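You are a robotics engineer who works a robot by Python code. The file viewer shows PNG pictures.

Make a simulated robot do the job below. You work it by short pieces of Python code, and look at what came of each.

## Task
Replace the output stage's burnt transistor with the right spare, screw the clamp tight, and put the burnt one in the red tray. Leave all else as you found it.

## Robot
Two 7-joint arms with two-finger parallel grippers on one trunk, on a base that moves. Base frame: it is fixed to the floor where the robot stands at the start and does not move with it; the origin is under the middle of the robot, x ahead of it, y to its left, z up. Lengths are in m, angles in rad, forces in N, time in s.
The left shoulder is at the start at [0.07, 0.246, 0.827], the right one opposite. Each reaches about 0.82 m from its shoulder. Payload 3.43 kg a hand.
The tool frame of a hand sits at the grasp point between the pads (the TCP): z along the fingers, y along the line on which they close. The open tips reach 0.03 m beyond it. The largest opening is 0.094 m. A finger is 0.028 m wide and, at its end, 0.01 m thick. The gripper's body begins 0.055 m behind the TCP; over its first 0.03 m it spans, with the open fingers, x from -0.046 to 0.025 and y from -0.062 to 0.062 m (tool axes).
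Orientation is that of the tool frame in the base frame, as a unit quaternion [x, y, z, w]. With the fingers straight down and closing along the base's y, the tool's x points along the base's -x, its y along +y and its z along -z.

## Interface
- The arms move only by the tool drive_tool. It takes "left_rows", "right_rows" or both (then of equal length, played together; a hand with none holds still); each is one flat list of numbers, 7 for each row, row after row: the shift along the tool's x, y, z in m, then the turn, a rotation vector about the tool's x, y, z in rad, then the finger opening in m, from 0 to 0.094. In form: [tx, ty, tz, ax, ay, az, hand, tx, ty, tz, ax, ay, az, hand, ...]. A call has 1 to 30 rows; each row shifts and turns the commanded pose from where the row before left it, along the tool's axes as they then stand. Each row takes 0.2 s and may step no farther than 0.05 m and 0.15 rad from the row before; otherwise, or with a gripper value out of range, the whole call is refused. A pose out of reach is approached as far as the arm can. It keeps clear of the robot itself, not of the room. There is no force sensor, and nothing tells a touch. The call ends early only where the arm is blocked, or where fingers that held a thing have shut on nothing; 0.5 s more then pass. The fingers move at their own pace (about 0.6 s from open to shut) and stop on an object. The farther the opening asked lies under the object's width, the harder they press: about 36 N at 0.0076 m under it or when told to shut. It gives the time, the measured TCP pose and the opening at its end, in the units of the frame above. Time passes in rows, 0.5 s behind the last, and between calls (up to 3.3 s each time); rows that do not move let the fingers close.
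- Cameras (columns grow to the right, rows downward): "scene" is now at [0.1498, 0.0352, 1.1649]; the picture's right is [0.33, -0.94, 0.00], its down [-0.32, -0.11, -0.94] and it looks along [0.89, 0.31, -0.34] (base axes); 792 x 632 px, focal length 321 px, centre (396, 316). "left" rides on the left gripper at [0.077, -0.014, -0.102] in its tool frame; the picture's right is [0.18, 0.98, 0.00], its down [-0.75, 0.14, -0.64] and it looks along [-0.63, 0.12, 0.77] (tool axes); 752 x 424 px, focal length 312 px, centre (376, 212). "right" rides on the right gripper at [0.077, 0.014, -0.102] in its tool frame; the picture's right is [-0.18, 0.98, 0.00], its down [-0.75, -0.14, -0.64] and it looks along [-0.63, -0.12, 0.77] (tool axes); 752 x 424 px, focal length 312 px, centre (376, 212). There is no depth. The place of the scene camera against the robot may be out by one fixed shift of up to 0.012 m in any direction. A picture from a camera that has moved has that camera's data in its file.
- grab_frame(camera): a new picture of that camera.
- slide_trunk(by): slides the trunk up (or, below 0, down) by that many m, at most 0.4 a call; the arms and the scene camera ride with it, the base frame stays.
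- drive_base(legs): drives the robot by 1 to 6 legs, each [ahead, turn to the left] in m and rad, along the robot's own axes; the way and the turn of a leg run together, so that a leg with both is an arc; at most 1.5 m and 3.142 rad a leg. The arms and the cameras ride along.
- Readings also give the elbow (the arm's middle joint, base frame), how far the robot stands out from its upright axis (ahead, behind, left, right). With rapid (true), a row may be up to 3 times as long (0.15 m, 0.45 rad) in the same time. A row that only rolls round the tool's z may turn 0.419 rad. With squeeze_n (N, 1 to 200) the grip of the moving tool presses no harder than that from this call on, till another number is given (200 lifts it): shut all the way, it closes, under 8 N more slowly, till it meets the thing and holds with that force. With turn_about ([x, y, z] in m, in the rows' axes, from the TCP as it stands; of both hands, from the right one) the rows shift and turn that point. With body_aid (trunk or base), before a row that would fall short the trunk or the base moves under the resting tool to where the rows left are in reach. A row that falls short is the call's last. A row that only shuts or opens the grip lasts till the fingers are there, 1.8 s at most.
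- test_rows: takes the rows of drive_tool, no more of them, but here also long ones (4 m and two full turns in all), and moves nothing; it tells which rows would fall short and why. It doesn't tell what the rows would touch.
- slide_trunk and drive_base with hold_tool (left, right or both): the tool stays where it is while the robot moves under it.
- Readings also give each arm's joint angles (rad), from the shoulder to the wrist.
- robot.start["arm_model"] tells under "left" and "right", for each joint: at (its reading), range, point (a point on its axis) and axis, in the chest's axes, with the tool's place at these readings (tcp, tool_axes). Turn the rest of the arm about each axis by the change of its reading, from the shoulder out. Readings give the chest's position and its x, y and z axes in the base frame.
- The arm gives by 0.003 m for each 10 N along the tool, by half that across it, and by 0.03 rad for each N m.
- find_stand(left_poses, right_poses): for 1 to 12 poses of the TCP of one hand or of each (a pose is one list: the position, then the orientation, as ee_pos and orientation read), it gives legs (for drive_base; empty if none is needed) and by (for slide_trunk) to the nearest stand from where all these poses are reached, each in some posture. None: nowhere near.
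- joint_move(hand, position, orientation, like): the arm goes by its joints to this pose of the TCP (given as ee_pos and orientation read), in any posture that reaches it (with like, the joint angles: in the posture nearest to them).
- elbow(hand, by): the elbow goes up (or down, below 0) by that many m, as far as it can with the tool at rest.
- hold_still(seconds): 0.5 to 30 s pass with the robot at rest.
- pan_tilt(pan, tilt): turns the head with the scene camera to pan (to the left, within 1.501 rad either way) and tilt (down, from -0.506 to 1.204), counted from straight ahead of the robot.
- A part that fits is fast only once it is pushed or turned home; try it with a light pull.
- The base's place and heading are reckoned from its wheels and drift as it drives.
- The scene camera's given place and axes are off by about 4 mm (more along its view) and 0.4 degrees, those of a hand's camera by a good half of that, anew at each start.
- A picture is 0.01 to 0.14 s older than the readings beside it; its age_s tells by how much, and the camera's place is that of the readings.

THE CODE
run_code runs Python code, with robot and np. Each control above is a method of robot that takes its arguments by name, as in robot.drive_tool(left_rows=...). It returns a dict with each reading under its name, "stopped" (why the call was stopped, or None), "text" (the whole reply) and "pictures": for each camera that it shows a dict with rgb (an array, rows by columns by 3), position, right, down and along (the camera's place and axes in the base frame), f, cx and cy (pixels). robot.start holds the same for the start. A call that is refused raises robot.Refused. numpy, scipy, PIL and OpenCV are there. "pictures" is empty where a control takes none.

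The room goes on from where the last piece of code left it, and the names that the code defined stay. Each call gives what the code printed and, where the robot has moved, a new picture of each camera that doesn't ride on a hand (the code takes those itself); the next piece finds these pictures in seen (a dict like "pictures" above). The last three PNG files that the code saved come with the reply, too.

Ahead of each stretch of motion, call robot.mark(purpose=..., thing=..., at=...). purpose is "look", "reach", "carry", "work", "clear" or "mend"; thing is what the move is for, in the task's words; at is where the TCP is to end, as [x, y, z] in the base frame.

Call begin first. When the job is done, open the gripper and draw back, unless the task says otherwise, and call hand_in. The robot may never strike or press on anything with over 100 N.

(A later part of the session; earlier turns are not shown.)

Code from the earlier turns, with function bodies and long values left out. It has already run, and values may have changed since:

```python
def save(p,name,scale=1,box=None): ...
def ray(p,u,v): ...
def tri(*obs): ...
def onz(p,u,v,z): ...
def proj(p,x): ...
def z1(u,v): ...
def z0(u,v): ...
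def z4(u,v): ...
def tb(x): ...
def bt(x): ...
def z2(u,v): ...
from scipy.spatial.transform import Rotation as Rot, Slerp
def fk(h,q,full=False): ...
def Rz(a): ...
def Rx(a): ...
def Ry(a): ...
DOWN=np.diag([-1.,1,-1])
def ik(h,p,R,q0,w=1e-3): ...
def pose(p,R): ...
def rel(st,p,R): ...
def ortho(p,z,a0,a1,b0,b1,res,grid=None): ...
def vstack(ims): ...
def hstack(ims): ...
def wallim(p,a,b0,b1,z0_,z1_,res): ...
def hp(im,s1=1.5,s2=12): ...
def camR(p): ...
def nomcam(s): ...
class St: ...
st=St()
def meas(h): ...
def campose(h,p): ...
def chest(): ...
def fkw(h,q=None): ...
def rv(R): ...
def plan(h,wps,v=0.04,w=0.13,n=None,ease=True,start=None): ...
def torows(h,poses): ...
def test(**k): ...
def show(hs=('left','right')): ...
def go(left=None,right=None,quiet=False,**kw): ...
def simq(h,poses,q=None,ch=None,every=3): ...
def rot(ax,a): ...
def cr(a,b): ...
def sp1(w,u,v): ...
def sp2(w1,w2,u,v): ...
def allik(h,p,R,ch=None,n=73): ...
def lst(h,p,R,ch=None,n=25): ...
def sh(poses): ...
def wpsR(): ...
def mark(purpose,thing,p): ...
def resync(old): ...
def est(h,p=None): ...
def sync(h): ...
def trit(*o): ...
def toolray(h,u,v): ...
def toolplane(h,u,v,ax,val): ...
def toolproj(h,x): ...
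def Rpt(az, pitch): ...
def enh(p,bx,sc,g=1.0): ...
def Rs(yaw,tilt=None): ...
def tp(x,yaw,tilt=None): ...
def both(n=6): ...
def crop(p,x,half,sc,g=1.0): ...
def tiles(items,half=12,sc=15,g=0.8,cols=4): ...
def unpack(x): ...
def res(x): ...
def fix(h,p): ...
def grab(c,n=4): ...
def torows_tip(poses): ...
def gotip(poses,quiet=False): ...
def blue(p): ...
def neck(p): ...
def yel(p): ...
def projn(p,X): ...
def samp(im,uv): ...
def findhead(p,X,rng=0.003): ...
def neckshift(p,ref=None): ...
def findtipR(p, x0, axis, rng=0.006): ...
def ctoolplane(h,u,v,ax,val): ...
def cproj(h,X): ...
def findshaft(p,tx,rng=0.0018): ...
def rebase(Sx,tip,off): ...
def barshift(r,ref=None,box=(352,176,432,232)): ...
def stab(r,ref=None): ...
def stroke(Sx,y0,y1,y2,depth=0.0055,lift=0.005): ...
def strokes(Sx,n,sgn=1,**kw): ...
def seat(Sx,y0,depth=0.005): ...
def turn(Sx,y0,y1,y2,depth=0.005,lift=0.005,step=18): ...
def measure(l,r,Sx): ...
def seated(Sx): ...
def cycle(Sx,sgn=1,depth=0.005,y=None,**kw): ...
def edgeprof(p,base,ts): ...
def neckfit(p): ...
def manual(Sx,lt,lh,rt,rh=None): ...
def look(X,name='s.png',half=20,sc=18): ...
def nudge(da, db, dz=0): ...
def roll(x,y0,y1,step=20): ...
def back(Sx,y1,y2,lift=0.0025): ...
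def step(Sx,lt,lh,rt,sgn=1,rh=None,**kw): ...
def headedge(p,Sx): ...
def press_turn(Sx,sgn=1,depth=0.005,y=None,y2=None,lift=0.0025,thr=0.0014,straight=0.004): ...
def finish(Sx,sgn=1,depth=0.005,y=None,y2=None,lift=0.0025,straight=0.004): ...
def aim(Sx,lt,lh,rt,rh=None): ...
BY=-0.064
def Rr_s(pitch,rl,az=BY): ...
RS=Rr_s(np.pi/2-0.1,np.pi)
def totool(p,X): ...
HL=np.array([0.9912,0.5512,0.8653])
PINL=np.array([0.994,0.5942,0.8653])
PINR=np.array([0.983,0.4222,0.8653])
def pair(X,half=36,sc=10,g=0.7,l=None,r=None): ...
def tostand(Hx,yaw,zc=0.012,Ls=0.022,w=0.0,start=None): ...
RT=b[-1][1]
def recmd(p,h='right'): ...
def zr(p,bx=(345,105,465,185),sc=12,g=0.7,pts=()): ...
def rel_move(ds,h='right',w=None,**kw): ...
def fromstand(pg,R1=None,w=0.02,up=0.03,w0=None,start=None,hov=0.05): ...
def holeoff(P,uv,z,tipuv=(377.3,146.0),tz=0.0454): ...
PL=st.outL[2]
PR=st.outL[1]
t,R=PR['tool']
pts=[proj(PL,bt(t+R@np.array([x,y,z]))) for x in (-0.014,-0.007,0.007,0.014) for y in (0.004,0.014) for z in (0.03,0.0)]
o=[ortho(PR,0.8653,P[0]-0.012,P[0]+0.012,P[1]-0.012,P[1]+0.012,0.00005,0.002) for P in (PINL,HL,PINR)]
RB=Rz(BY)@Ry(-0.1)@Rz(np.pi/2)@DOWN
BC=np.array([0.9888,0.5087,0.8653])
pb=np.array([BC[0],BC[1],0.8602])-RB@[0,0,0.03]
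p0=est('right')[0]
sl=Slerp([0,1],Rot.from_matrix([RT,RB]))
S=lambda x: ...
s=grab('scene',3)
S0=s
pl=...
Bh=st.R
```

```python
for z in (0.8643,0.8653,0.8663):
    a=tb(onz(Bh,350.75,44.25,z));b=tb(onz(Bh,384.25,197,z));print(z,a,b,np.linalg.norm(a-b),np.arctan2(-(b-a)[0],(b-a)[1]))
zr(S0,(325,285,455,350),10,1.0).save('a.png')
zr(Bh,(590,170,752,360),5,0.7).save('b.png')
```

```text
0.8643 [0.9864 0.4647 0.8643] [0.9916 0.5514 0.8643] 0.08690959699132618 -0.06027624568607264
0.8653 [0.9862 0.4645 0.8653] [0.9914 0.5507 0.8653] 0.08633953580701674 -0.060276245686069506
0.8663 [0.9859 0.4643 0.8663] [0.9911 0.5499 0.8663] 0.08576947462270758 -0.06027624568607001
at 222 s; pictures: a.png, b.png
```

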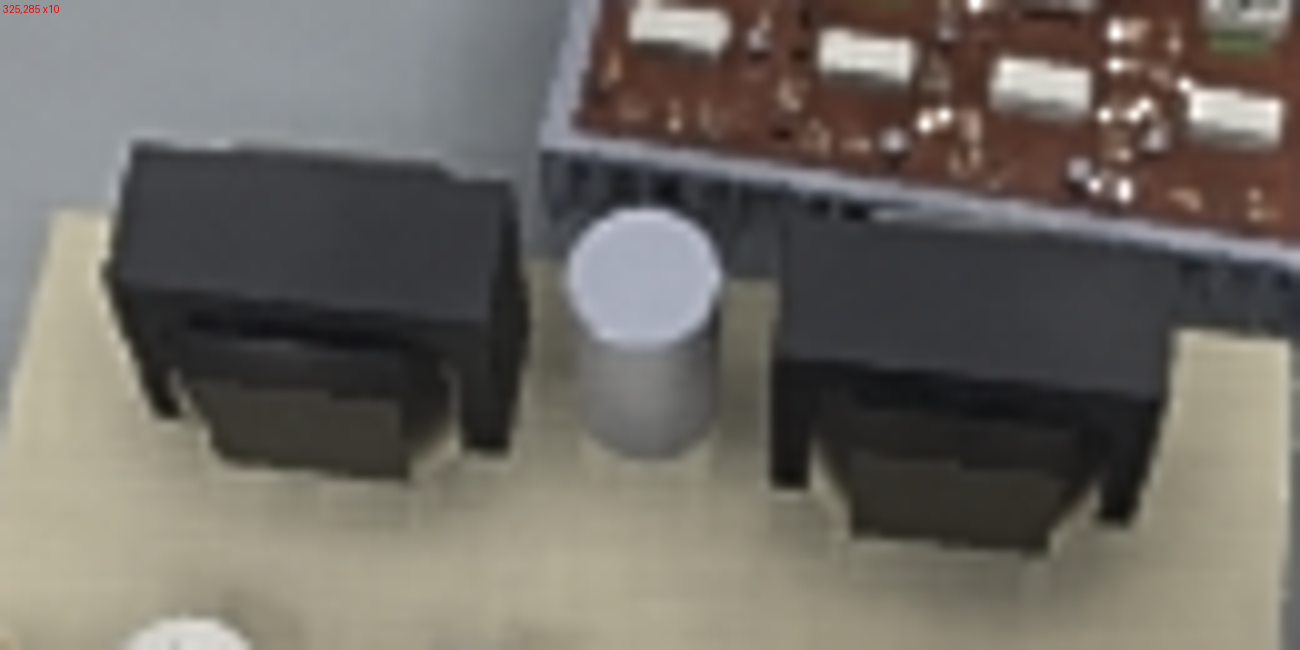

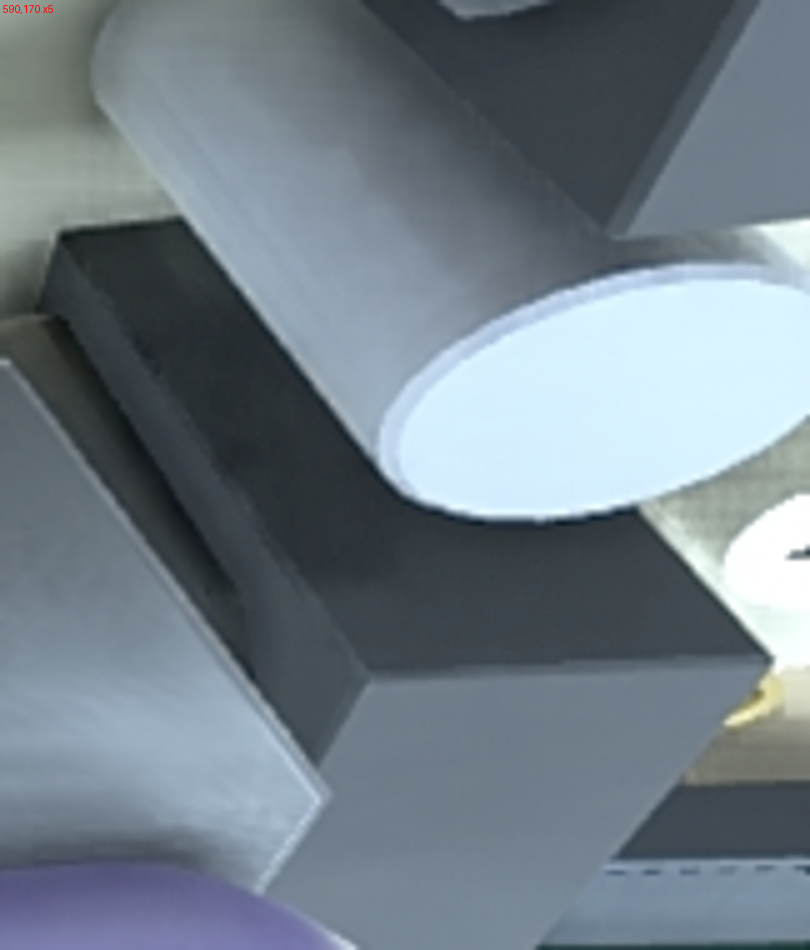

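```python
sc=lambda x,y:(S0,325+x/10,285+y/10);rc=lambda x,y:(Bh,590+x/5,170+y/5)
for n,a,b in [('L back right',sc(507,184),rc(370,684)),('L front right',sc(490,318),rc(768,665)),('R back left',sc(790,218),rc(630,234)),('cap',sc(645,277),rc(620,397))]:
    print(n,trit(a,b))
for x,y in [(135,146),(105,280),(1168,402),(1180,262),(778,358)]: print(tb(onz(*sc(x,y),0.92)))
```

```text
L back right (array([0.8601, 0.5951, 0.9206]), array([1.3, 1.3]))
L front right (array([0.829 , 0.5948, 0.9199]), array([2.12, 2.12]))
R back left (array([0.8597, 0.5359, 0.9206]), array([2.69, 2.69]))
cap (array([0.846 , 0.5647, 0.9126]), array([2.11, 2.11]))
[0.8593 0.6746 0.92  ]
[0.8268 0.6745 0.92  ]
[0.8243 0.4523 0.92  ]
[0.8571 0.4515 0.92  ]
[0.825  0.5328 0.92  ]
at 222 s; pictures: none, as the robot has not moved
```

```python
t,R=Bh['tool'];tgt=np.array([0.9887,0.5074,0.8658-0.0051])-R@[0,0,0.03];d=(tgt-t)*1000;print(d)
rel_move([(d[0]*0.8,d[1]*0.8,-12),(d[0],d[1],-23),(d[0],d[1],d[2]+1.5)])
both(5);B1=st.R
pts=[cproj('right',[x,y,0.025]) for x in (0.043,-0.043) for y in (0,)]
hstack([zr(B1,(310,0,430,260),4,pts=pts),zr(st.L,(70,70,190,160),8)]).save('a.png');print(B1['tool'])
```

```text
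[  5.7516  -2.4461 -30.6845]
t 222.6
right p [0.9853 0.5061 0.8918] err mm [-2.2943 -0.3638  0.9344] rot [ 0.0008 -0.0005  0.0009] w 0.0231 q [1.222, 0.147, 1.6, 1.096, -1.484, -1.606, -0.024] elb [0.7623 0.2519 1.1482]
(array([0.9844, 0.5087, 0.8921]), array([[-0.0615, -0.9929,  0.1015],
       [-0.9981,  0.0612, -0.0064],
       [ 0.0002, -0.1017, -0.9948]]))
at 223 s; pictures: scene, a.png
```

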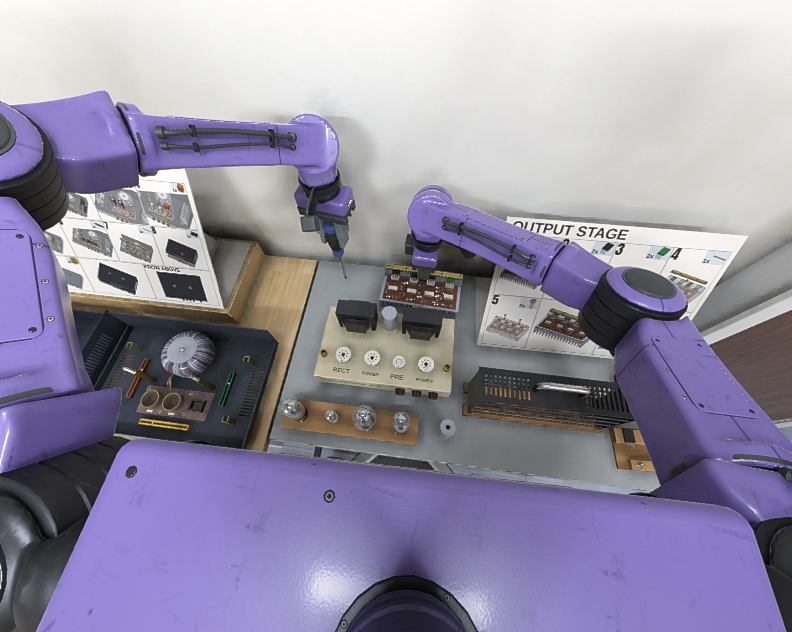

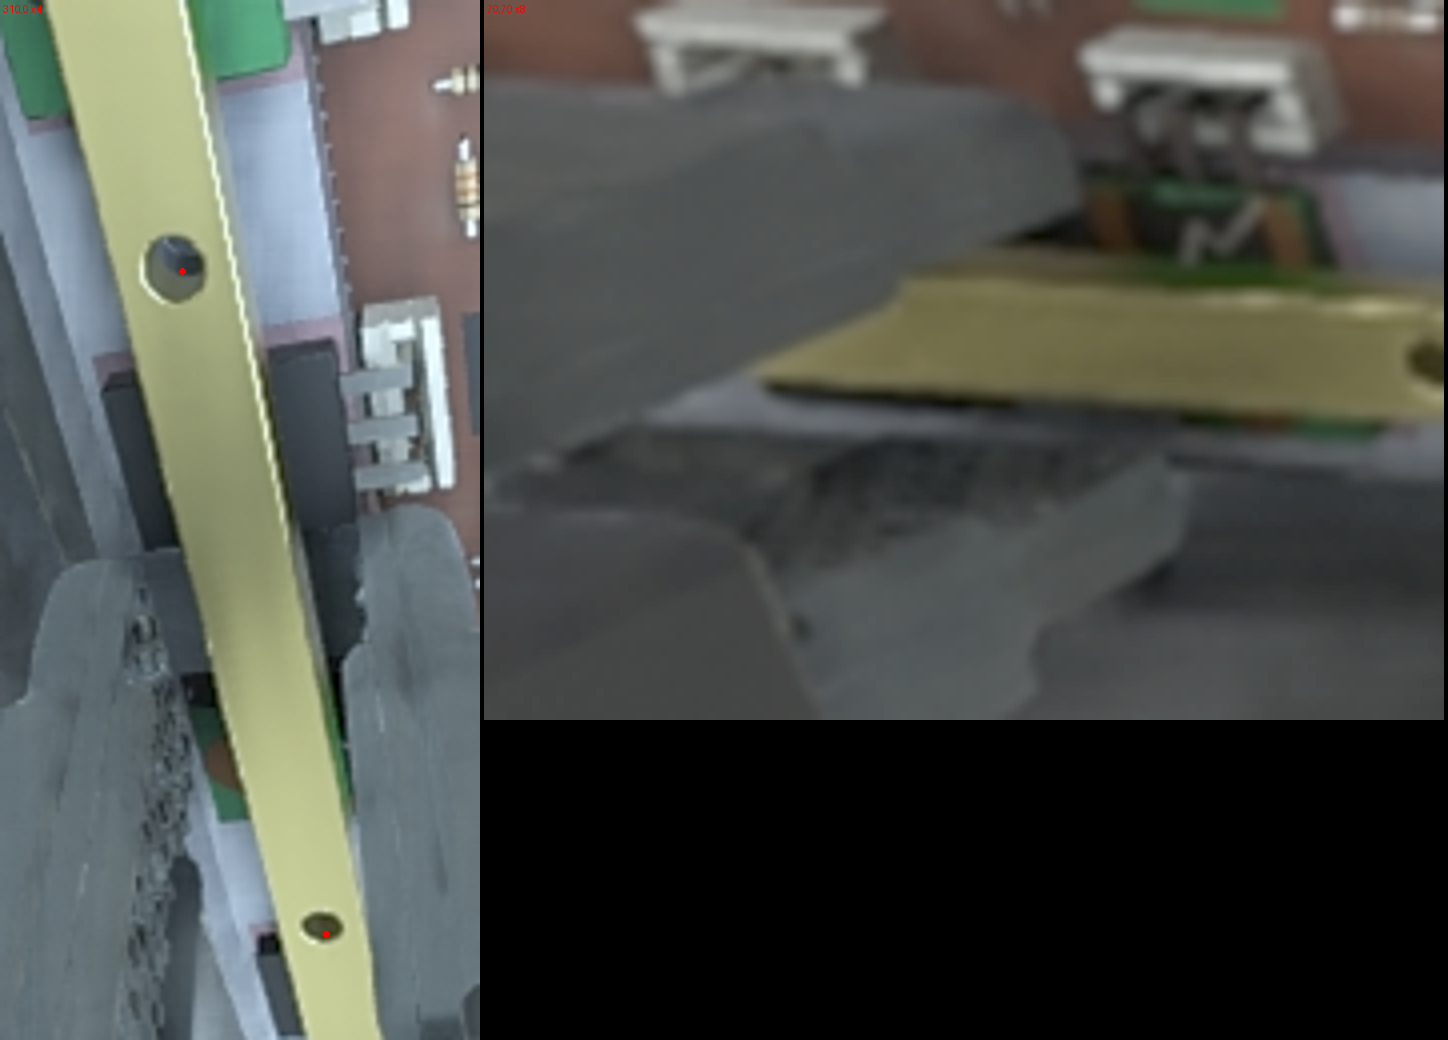

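```python
def barintool(uR,uL):
    best=min(np.arange(0.015,0.07,0.0001),key=lambda z:abs(np.linalg.norm(ctoolplane('right',*uR,2,z)-ctoolplane('right',*uL,2,z))-0.086))
    a,b=ctoolplane('right',*uR,2,best),ctoolplane('right',*uL,2,best);print(a,b,'yaw',np.arctan2((a-b)[1],(a-b)[0]));return (a+b)/2
c=barintool((353.5,67),(390.5,231.75));print(c)
barintool((350.75,44.25),(384.25,197))
print(ctoolplane('right',310+358/4,517/4,2,0.03),ctoolplane('right',310+133/4,560/4,2,0.03))
```

```text
[ 0.0431 -0.0008  0.0265] [-0.0429 -0.0006  0.0265] yaw -0.0028892422842366396
[ 0.0001 -0.0007  0.0265]
[ 0.0452 -0.0033  0.0559] [-0.0409 -0.0031  0.0559] yaw -0.0019096554105785984
[0.0137 0.0125 0.03  ] [ 0.0133 -0.0128  0.03  ]
at 223 s; pictures: none, as the robot has not moved
```

```python
p,R=st.cmd['right'];p=p+[0.0006,0,-0.0014]
go(right=[(p,R,0.019),(p,R,0.0)],squeeze_n=25)
both(5);B2=st.R;B2L=st.L;st.gB=(meas('right'),B2['tool'],st.cmd['right'])
hstack([zr(B2,(310,0,430,260),4),zr(st.L,(130,70,280,160),7)]).save('a.png');print(B2['tool'])
```

```text
t 223.4
right p [0.9876 0.5066 0.892 ] err mm [-0.5387  0.1373  2.5344] rot [ 0.0008 -0.0005  0.0009] w 0.0111 q [1.222, 0.145, 1.599, 1.087, -1.482, -1.6, -0.031] elb [0.7624 0.2531 1.1476]
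(array([0.9855, 0.5073, 0.8908]), array([[-0.0617, -0.9931,  0.0995],
       [-0.9981,  0.0614, -0.0058],
       [-0.0004, -0.0997, -0.995 ]]))
at 223 s; pictures: scene, a.png
```

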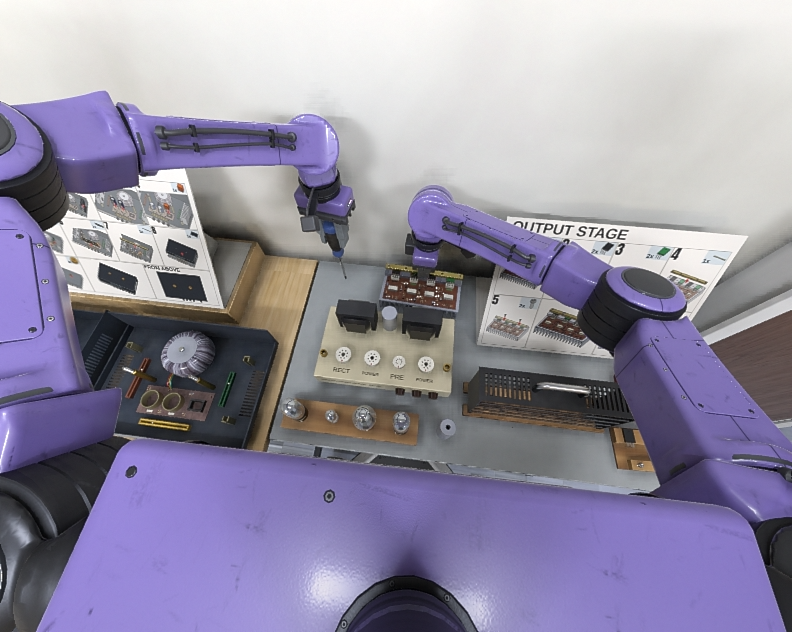

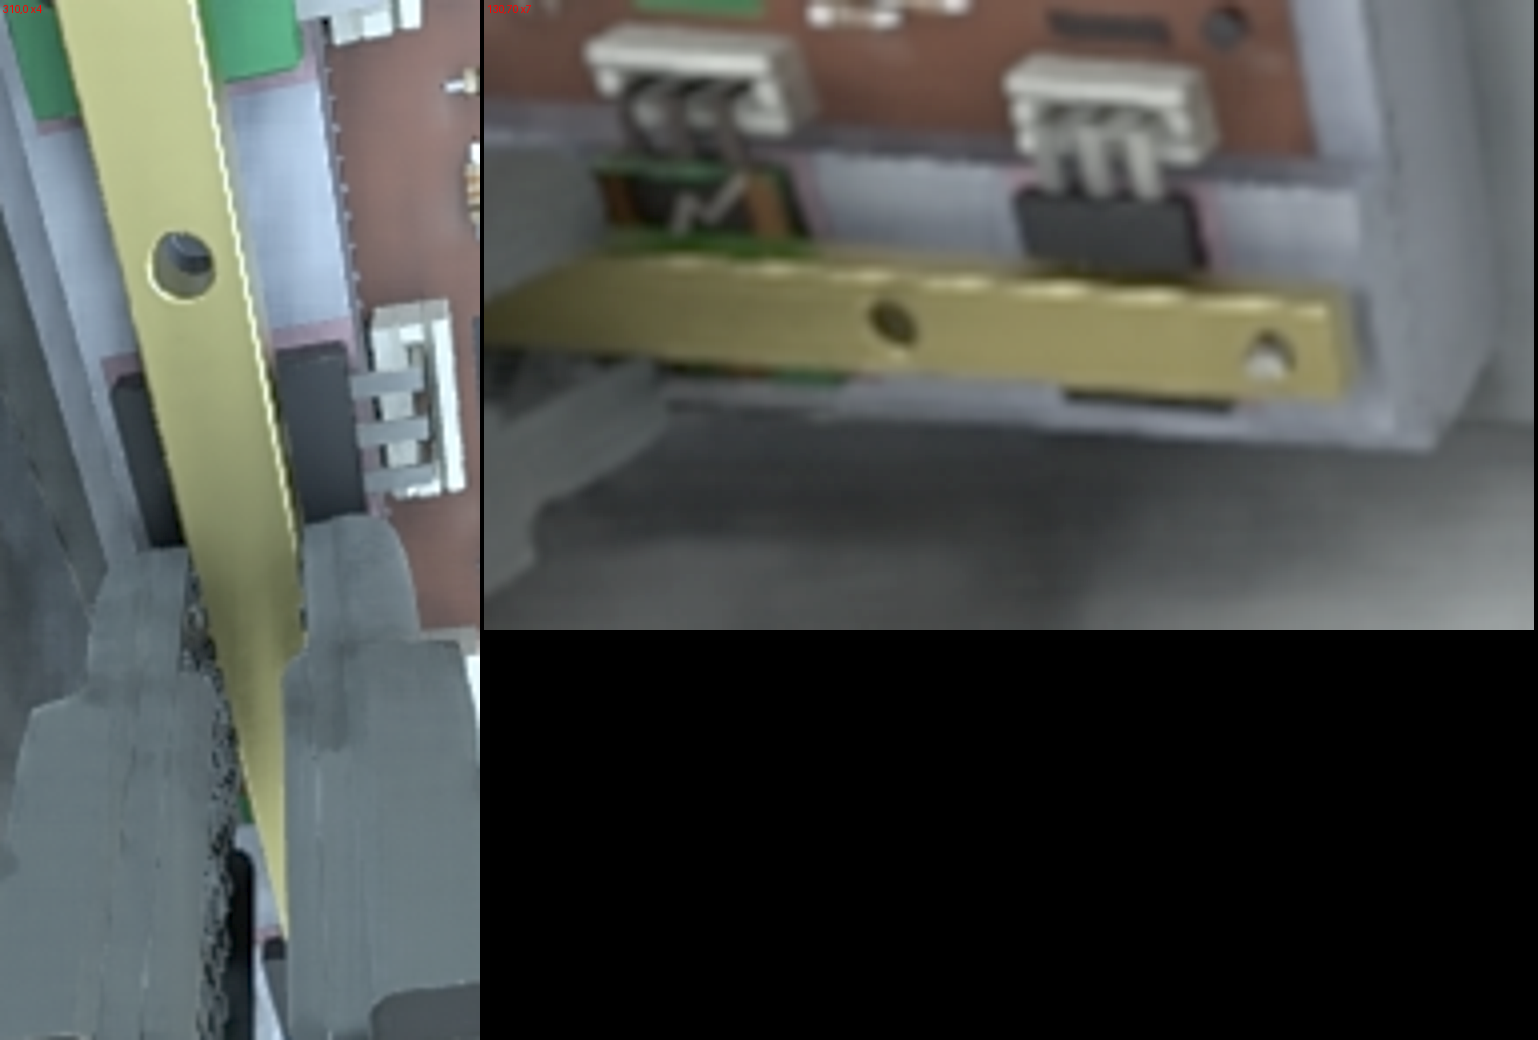

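```python
PK=np.array([0.8445,0.5655,0.9205])
mark('carry','clamp bar',PK+[0,0,0.032])
rel_move([(0,0,2),(0,0,5),(0,0,9),(0,0,13),(0,0,17)])
both(5);B3=st.R;B3L=st.L
hstack([zr(B3,(310,0,430,260),4),zr(st.L,(130,70,280,160),7)]).save('a.png');print(B3['tool'])
```

```text
t 224.8
right p [0.9863 0.5088 0.9077] err mm [-1.8347  2.3578  1.2344] rot [ 0.0008 -0.0005  0.0009] w 0.0111 q [1.237, 0.157, 1.625, 1.122, -1.461, -1.651, -0.002] elb [0.7625 0.2485 1.1526]
(array([0.9862, 0.5084, 0.9086]), array([[-0.0627, -0.9929,  0.1011],
       [-0.998 ,  0.0625, -0.0055],
       [-0.0008, -0.1012, -0.9949]]))
at 225 s; pictures: scene, a.png
```

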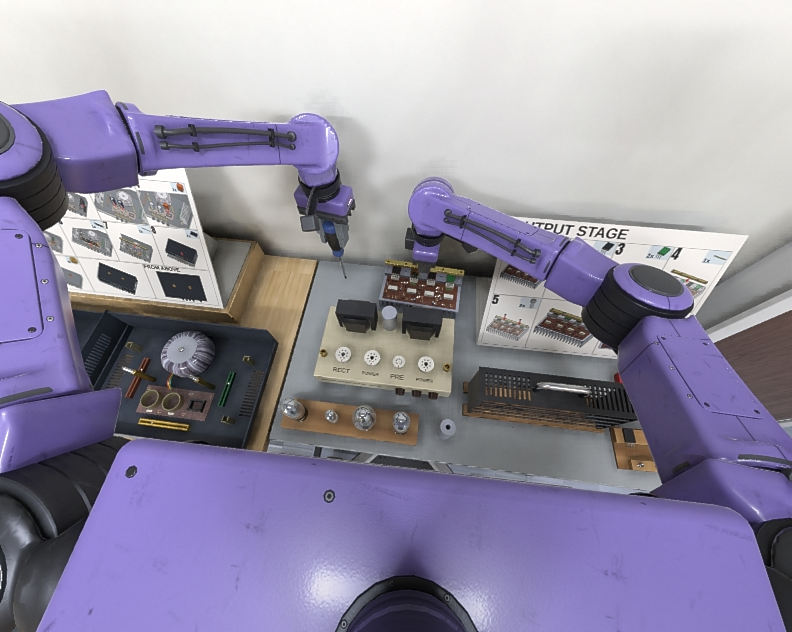

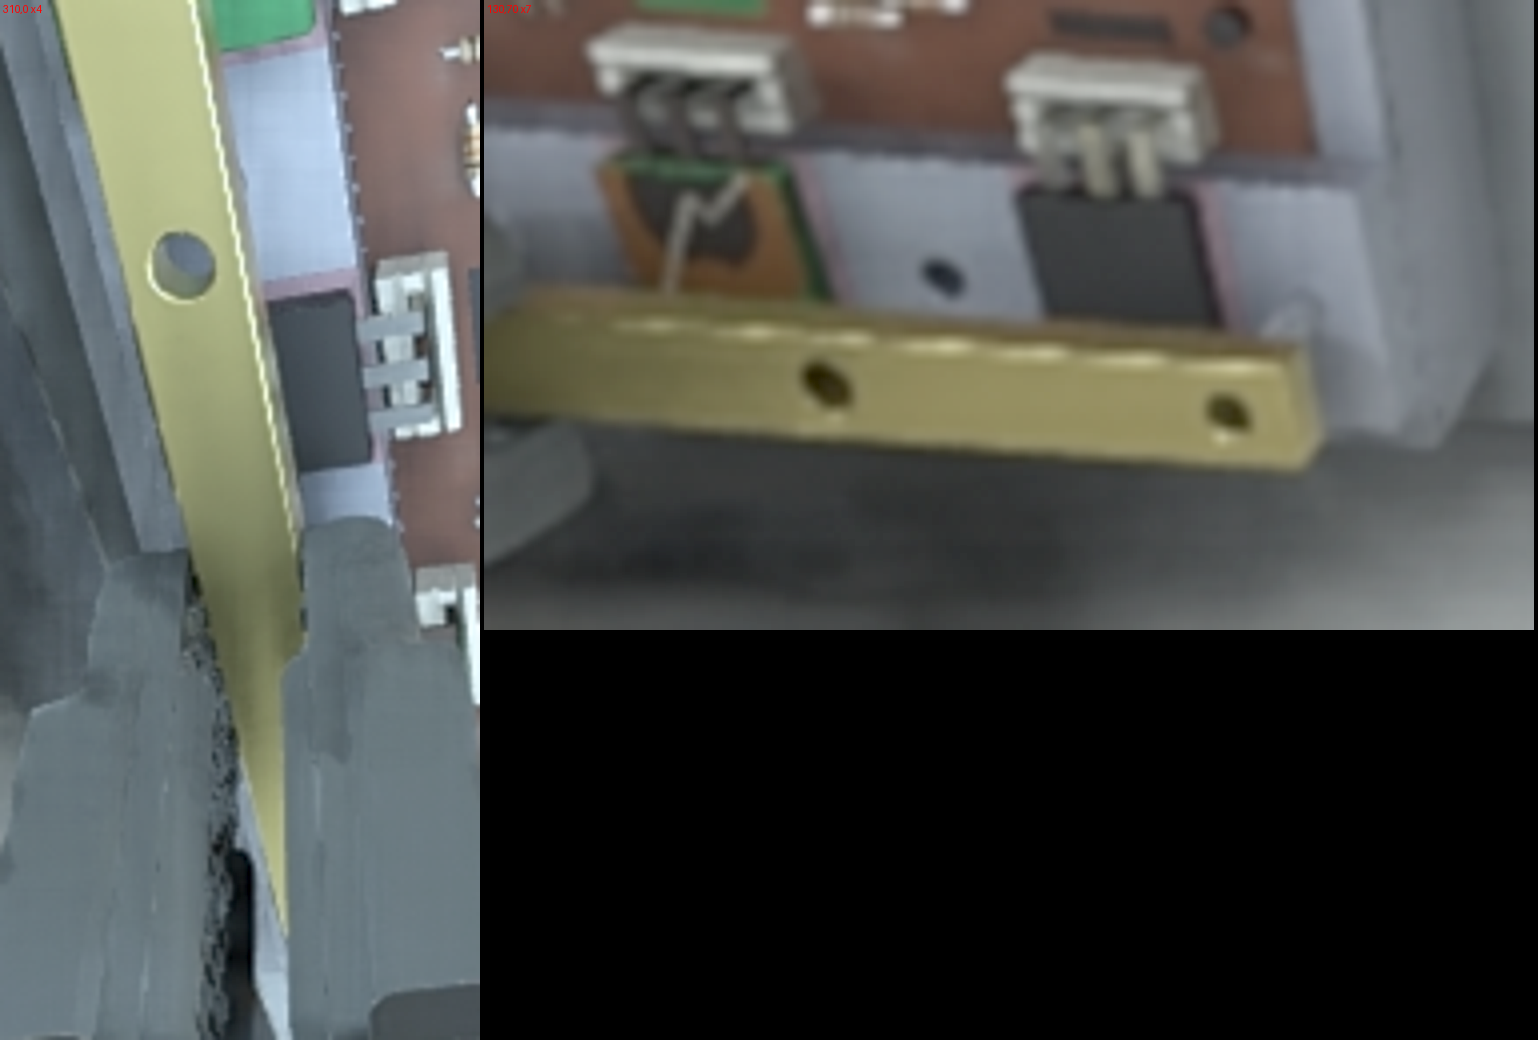

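```python
RBP=Rz(-0.012-BY)@RB
bc=np.array([0,0,0.0251])
pp=PK+[0,0,0.007]-RBP@bc;print(pp)
st.cmd['right']=(est('right')[0],RB)
pl=plan('right',[([0.972,0.512,0.945],RB,0),([0.90,0.547,0.978],RBP,0),(pp+[0.004,0,0.017],RBP,0),(pp+[0,0,0.003],RBP,0)],v=0.03)
go(right=pl)
P1=grab('right',5);print(P1['tool']);save(P1,'a.png',2)
```

```text
[0.842  0.5655 0.9525]
t 226.9
right p [0.8443 0.5648 0.9554] err mm [ 2.3297 -0.7263 -0.0746] rot [-0.0003 -0.0017  0.0033] w 0.0111 q [1.323, 0.202, 1.531, 1.665, -1.356, -1.81, 0.506] elb [0.771  0.2345 1.1749]
(array([0.8423, 0.5639, 0.9552]), array([[-0.0092, -0.9949,  0.1005],
       [-1.    ,  0.0092, -0.0008],
       [-0.0002, -0.1005, -0.9949]]))
at 227 s; pictures: scene, a.png
```

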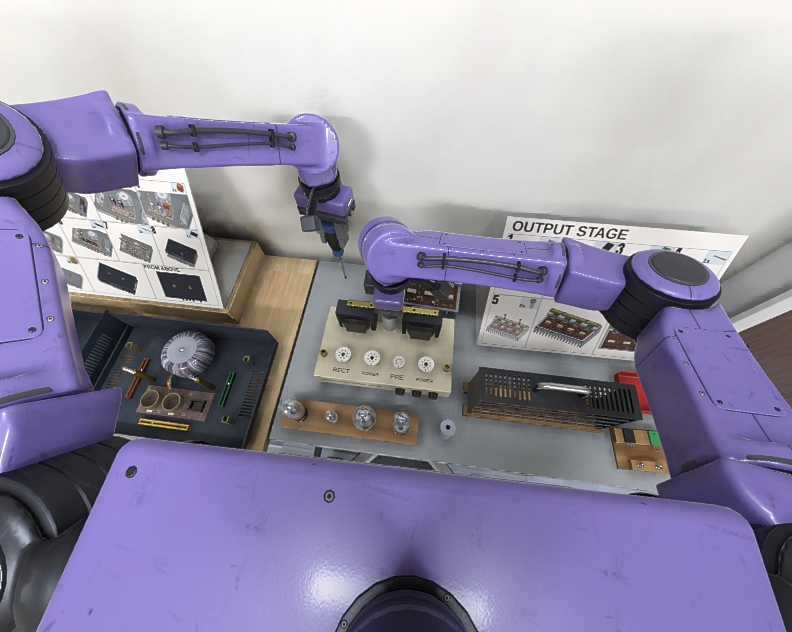

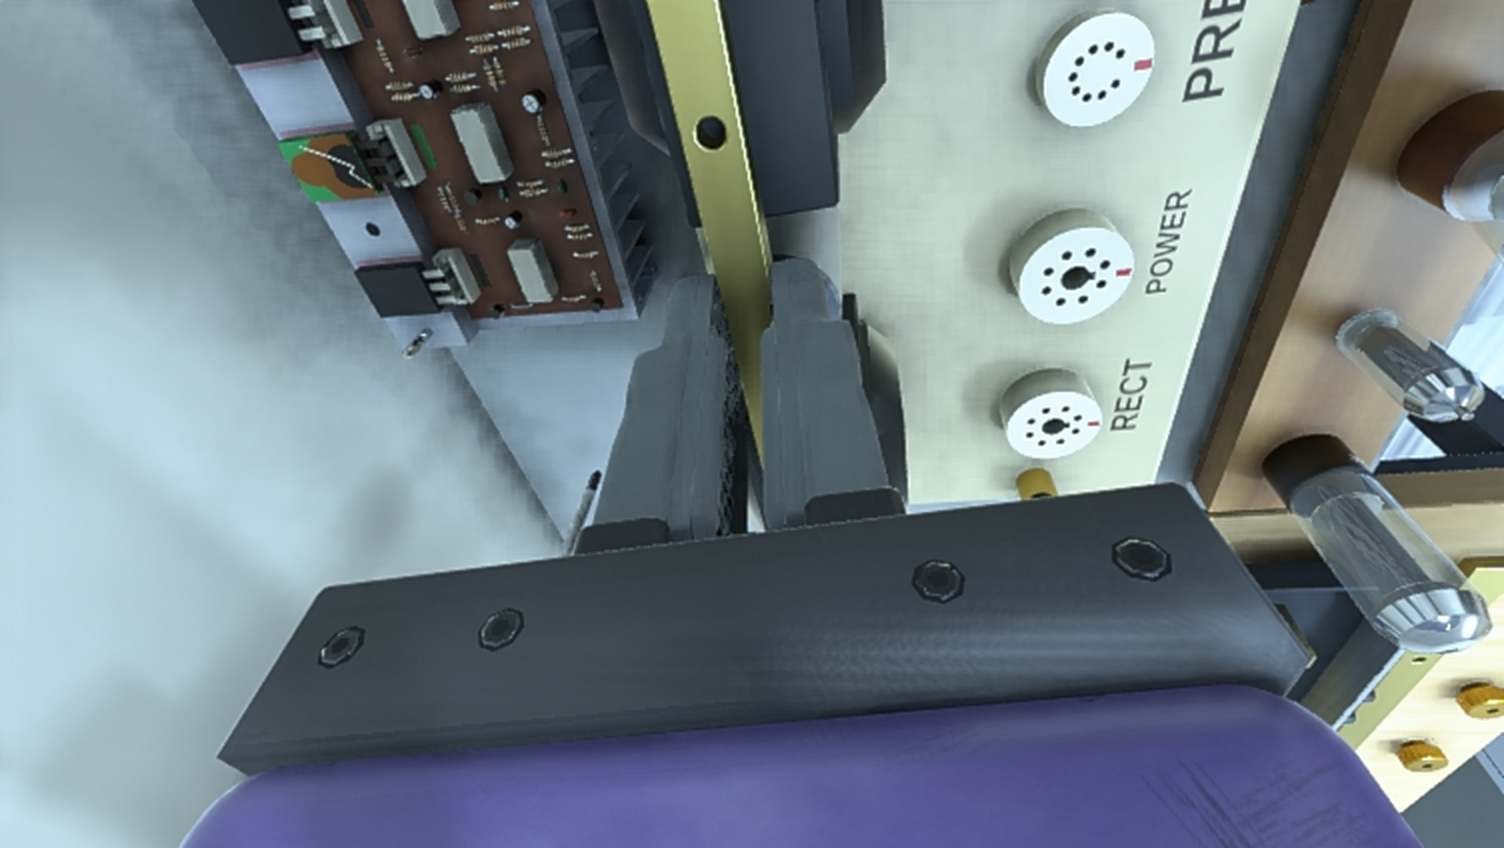

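```python
Pk1=P1
print(trit((P1,346.8,112.3),rc(630,234)))
print(tb(onz(P1,346.3,112.8,0.92)),tb(onz(P1,419,101.5,0.92)),tb(onz(P1,409.5,0,0.92)))
print(trit((P1,419,101.5),sc(778,358)),trit((P1,346.3,112.8),sc(790,218)))
zr(P1,(310,50,440,150),8,0.5).save('a.png')
```

```text
(array([0.8562, 0.5427, 0.9163]), array([0.53, 0.53]))
[0.8552 0.541  0.92  ] [0.8232 0.541  0.92  ] [0.8226 0.505  0.92  ]
(array([0.8213, 0.5343, 0.9315]), array([2.52, 2.52])) (array([0.8495, 0.5337, 0.9372]), array([0.89, 0.89]))
at 227 s; pictures: a.png
```

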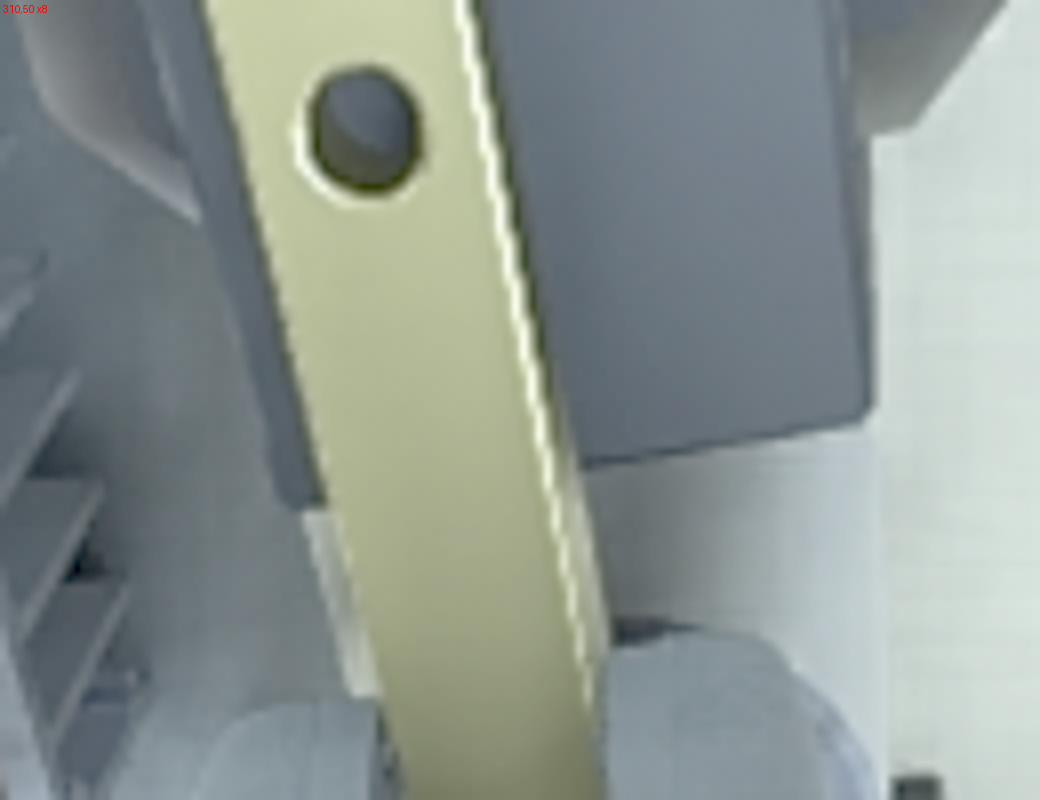

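```python
print(trit((Pk1,347.1,112.9),rc(630,234)))
rel_move([(-4,3,-1),(-6,4,-3),(-6,4,-6)])
Pk2=grab('right',5);print(Pk2['tool'][0]);zr(Pk2,(310,50,440,150),8,0.5).save('a.png')
```

```text
(array([0.8561, 0.543 , 0.9162]), array([0.43, 0.43]))
t 227.7
right p [0.8373 0.5675 0.9538] err mm [ 1.2574 -2.0536  4.3254] rot [ 0.0021 -0.0085  0.0034] w 0.0111 q [1.325, 0.194, 1.518, 1.674, -1.365, -1.803, 0.524] elb [0.7677 0.2376 1.1721]
[0.8365 0.5672 0.9536]
at 228 s; pictures: scene, a.png
```

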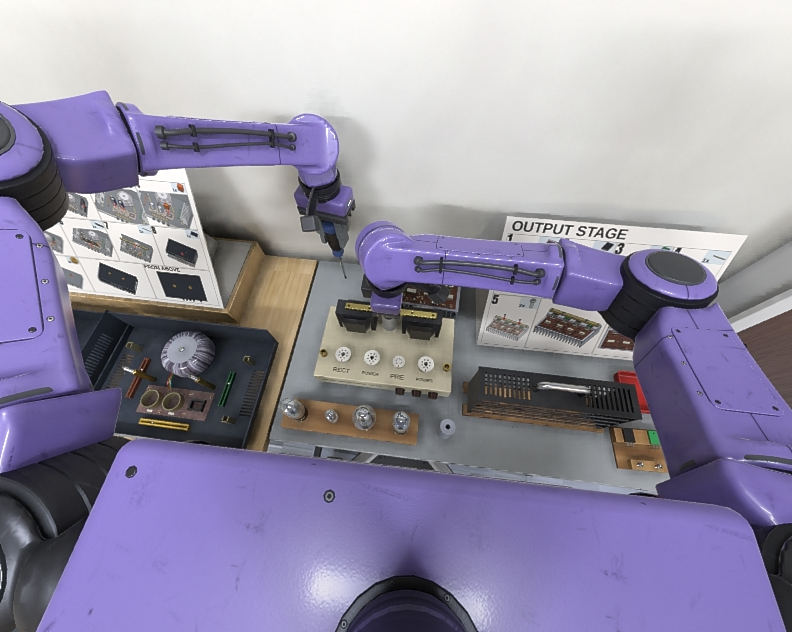

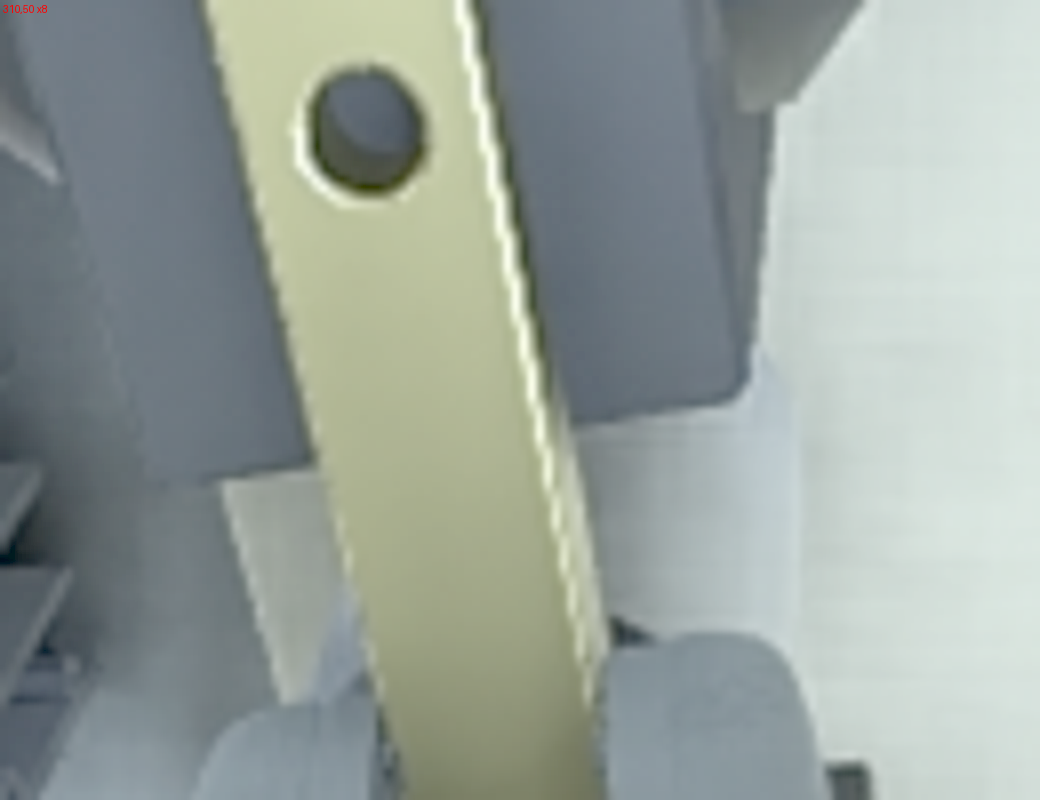

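```python
p,R=st.cmd['right']
mark('clear','clamp bar',p+[0,0,0.004])
go(right=[(p+[0,-0.0005,0.0038],R,0.0),(p+[0,-0.0005,0.0042],R,0.024)])
Pk3=grab('right',4);st.barpark=(st.cmd['right'],meas('right'),Pk3);print(Pk3['tool'][0])
zr(Pk3,(310,0,430,260),4).save('b.png')
RQ=Rz(BY+0.002)@Ry(-0.06)@DOWN
print(RS,Rz(BY)@Ry(-0.1)@DOWN)
ortho(Pk3,0.858,0.95,1.01,0.475,0.605,0.0001,0.005).save('a.png')
```

```text
t 228.5
right p [0.8365 0.5672 0.9535] err mm [ 0.4914 -1.7845 -0.1746] rot [ 0.0005 -0.0073  0.0034] w 0.0242 q [1.326, 0.195, 1.513, 1.677, -1.365, -1.798, 0.524] elb [0.7702 0.2346 1.1771]
[0.8369 0.5677 0.9525]
[[-0.993   0.064   0.0996]
 [ 0.0636  0.998  -0.0064]
 [-0.0998 -0.     -0.995 ]] [[-0.993   0.064   0.0996]
 [ 0.0636  0.998  -0.0064]
 [-0.0998  0.     -0.995 ]]
at 228 s; pictures: scene, b.png, a.png
```

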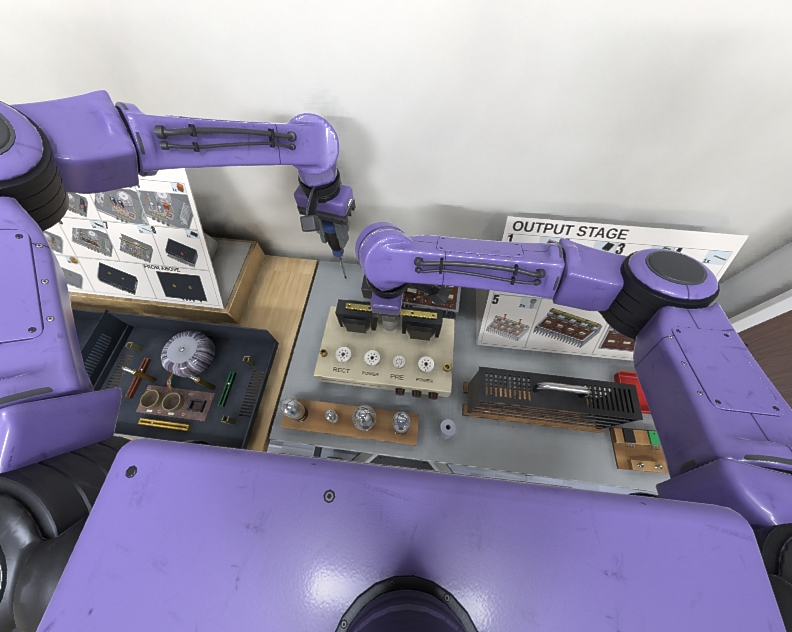

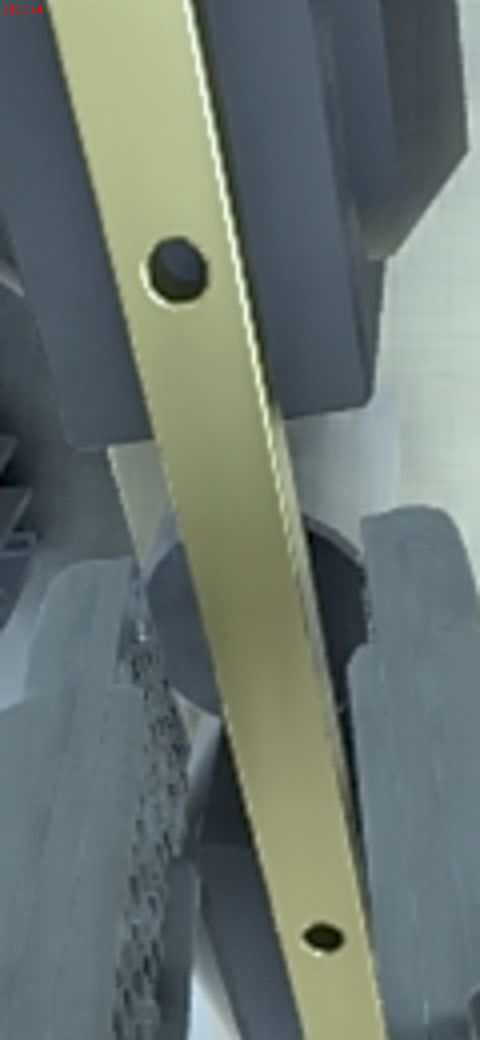

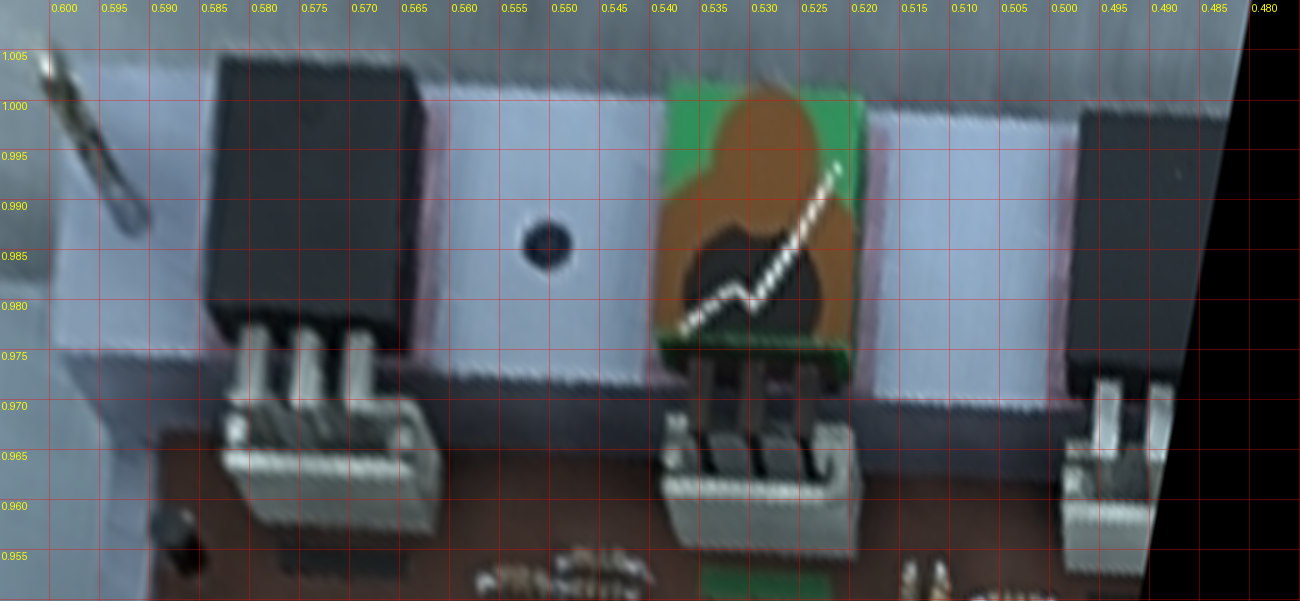

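```python
TC=np.array([0.9890,0.5293,0.858])
pt=TC+[0,0,-0.0033]-RQ@[0,0,0.03];print(pt)
p0=est('right')[0];st.cmd['right']=(p0,RBP)
sl=Slerp([0,1],Rot.from_matrix([RBP,RQ]));S=lambda x:sl(x).as_matrix()
pl=plan('right',[(p0+[0,0,0.018],RBP,0.024),([0.895,0.55,0.985],S(0.5),0.028),([0.968,0.532,0.96],S(0.95),0.032),(pt+[-0.002,0,0.022],RQ,0.032)],v=0.035,w=0.14)
mark('reach','burnt transistor',pt)
go(right=pl);both(6);Th=st.R;ThL=st.L;print(Th['tool'])
zr(Th,(300,70,460,200),8).save('a.png')
ortho(Th,0.858,0.95,1.01,0.475,0.585,0.0001,0.005).save('b.png')
```

```text
[0.9872 0.5294 0.8846]
t 232.0
right p [0.9862 0.5307 0.9095] err mm [0.9991 1.2875 2.854 ] rot [-0.0032 -0.0033  0.0046] w 0.0333 q [1.344, 0.058, 1.454, 1.002, -1.292, -1.562, 1.522] elb [0.7719 0.2745 1.1791]
(array([0.9856, 0.5307, 0.9094]), array([[-0.9965,  0.0578,  0.0611],
       [ 0.0576,  0.9983, -0.0055],
       [-0.0613, -0.002 , -0.9981]]))
at 232 s; pictures: scene, a.png, b.png
```

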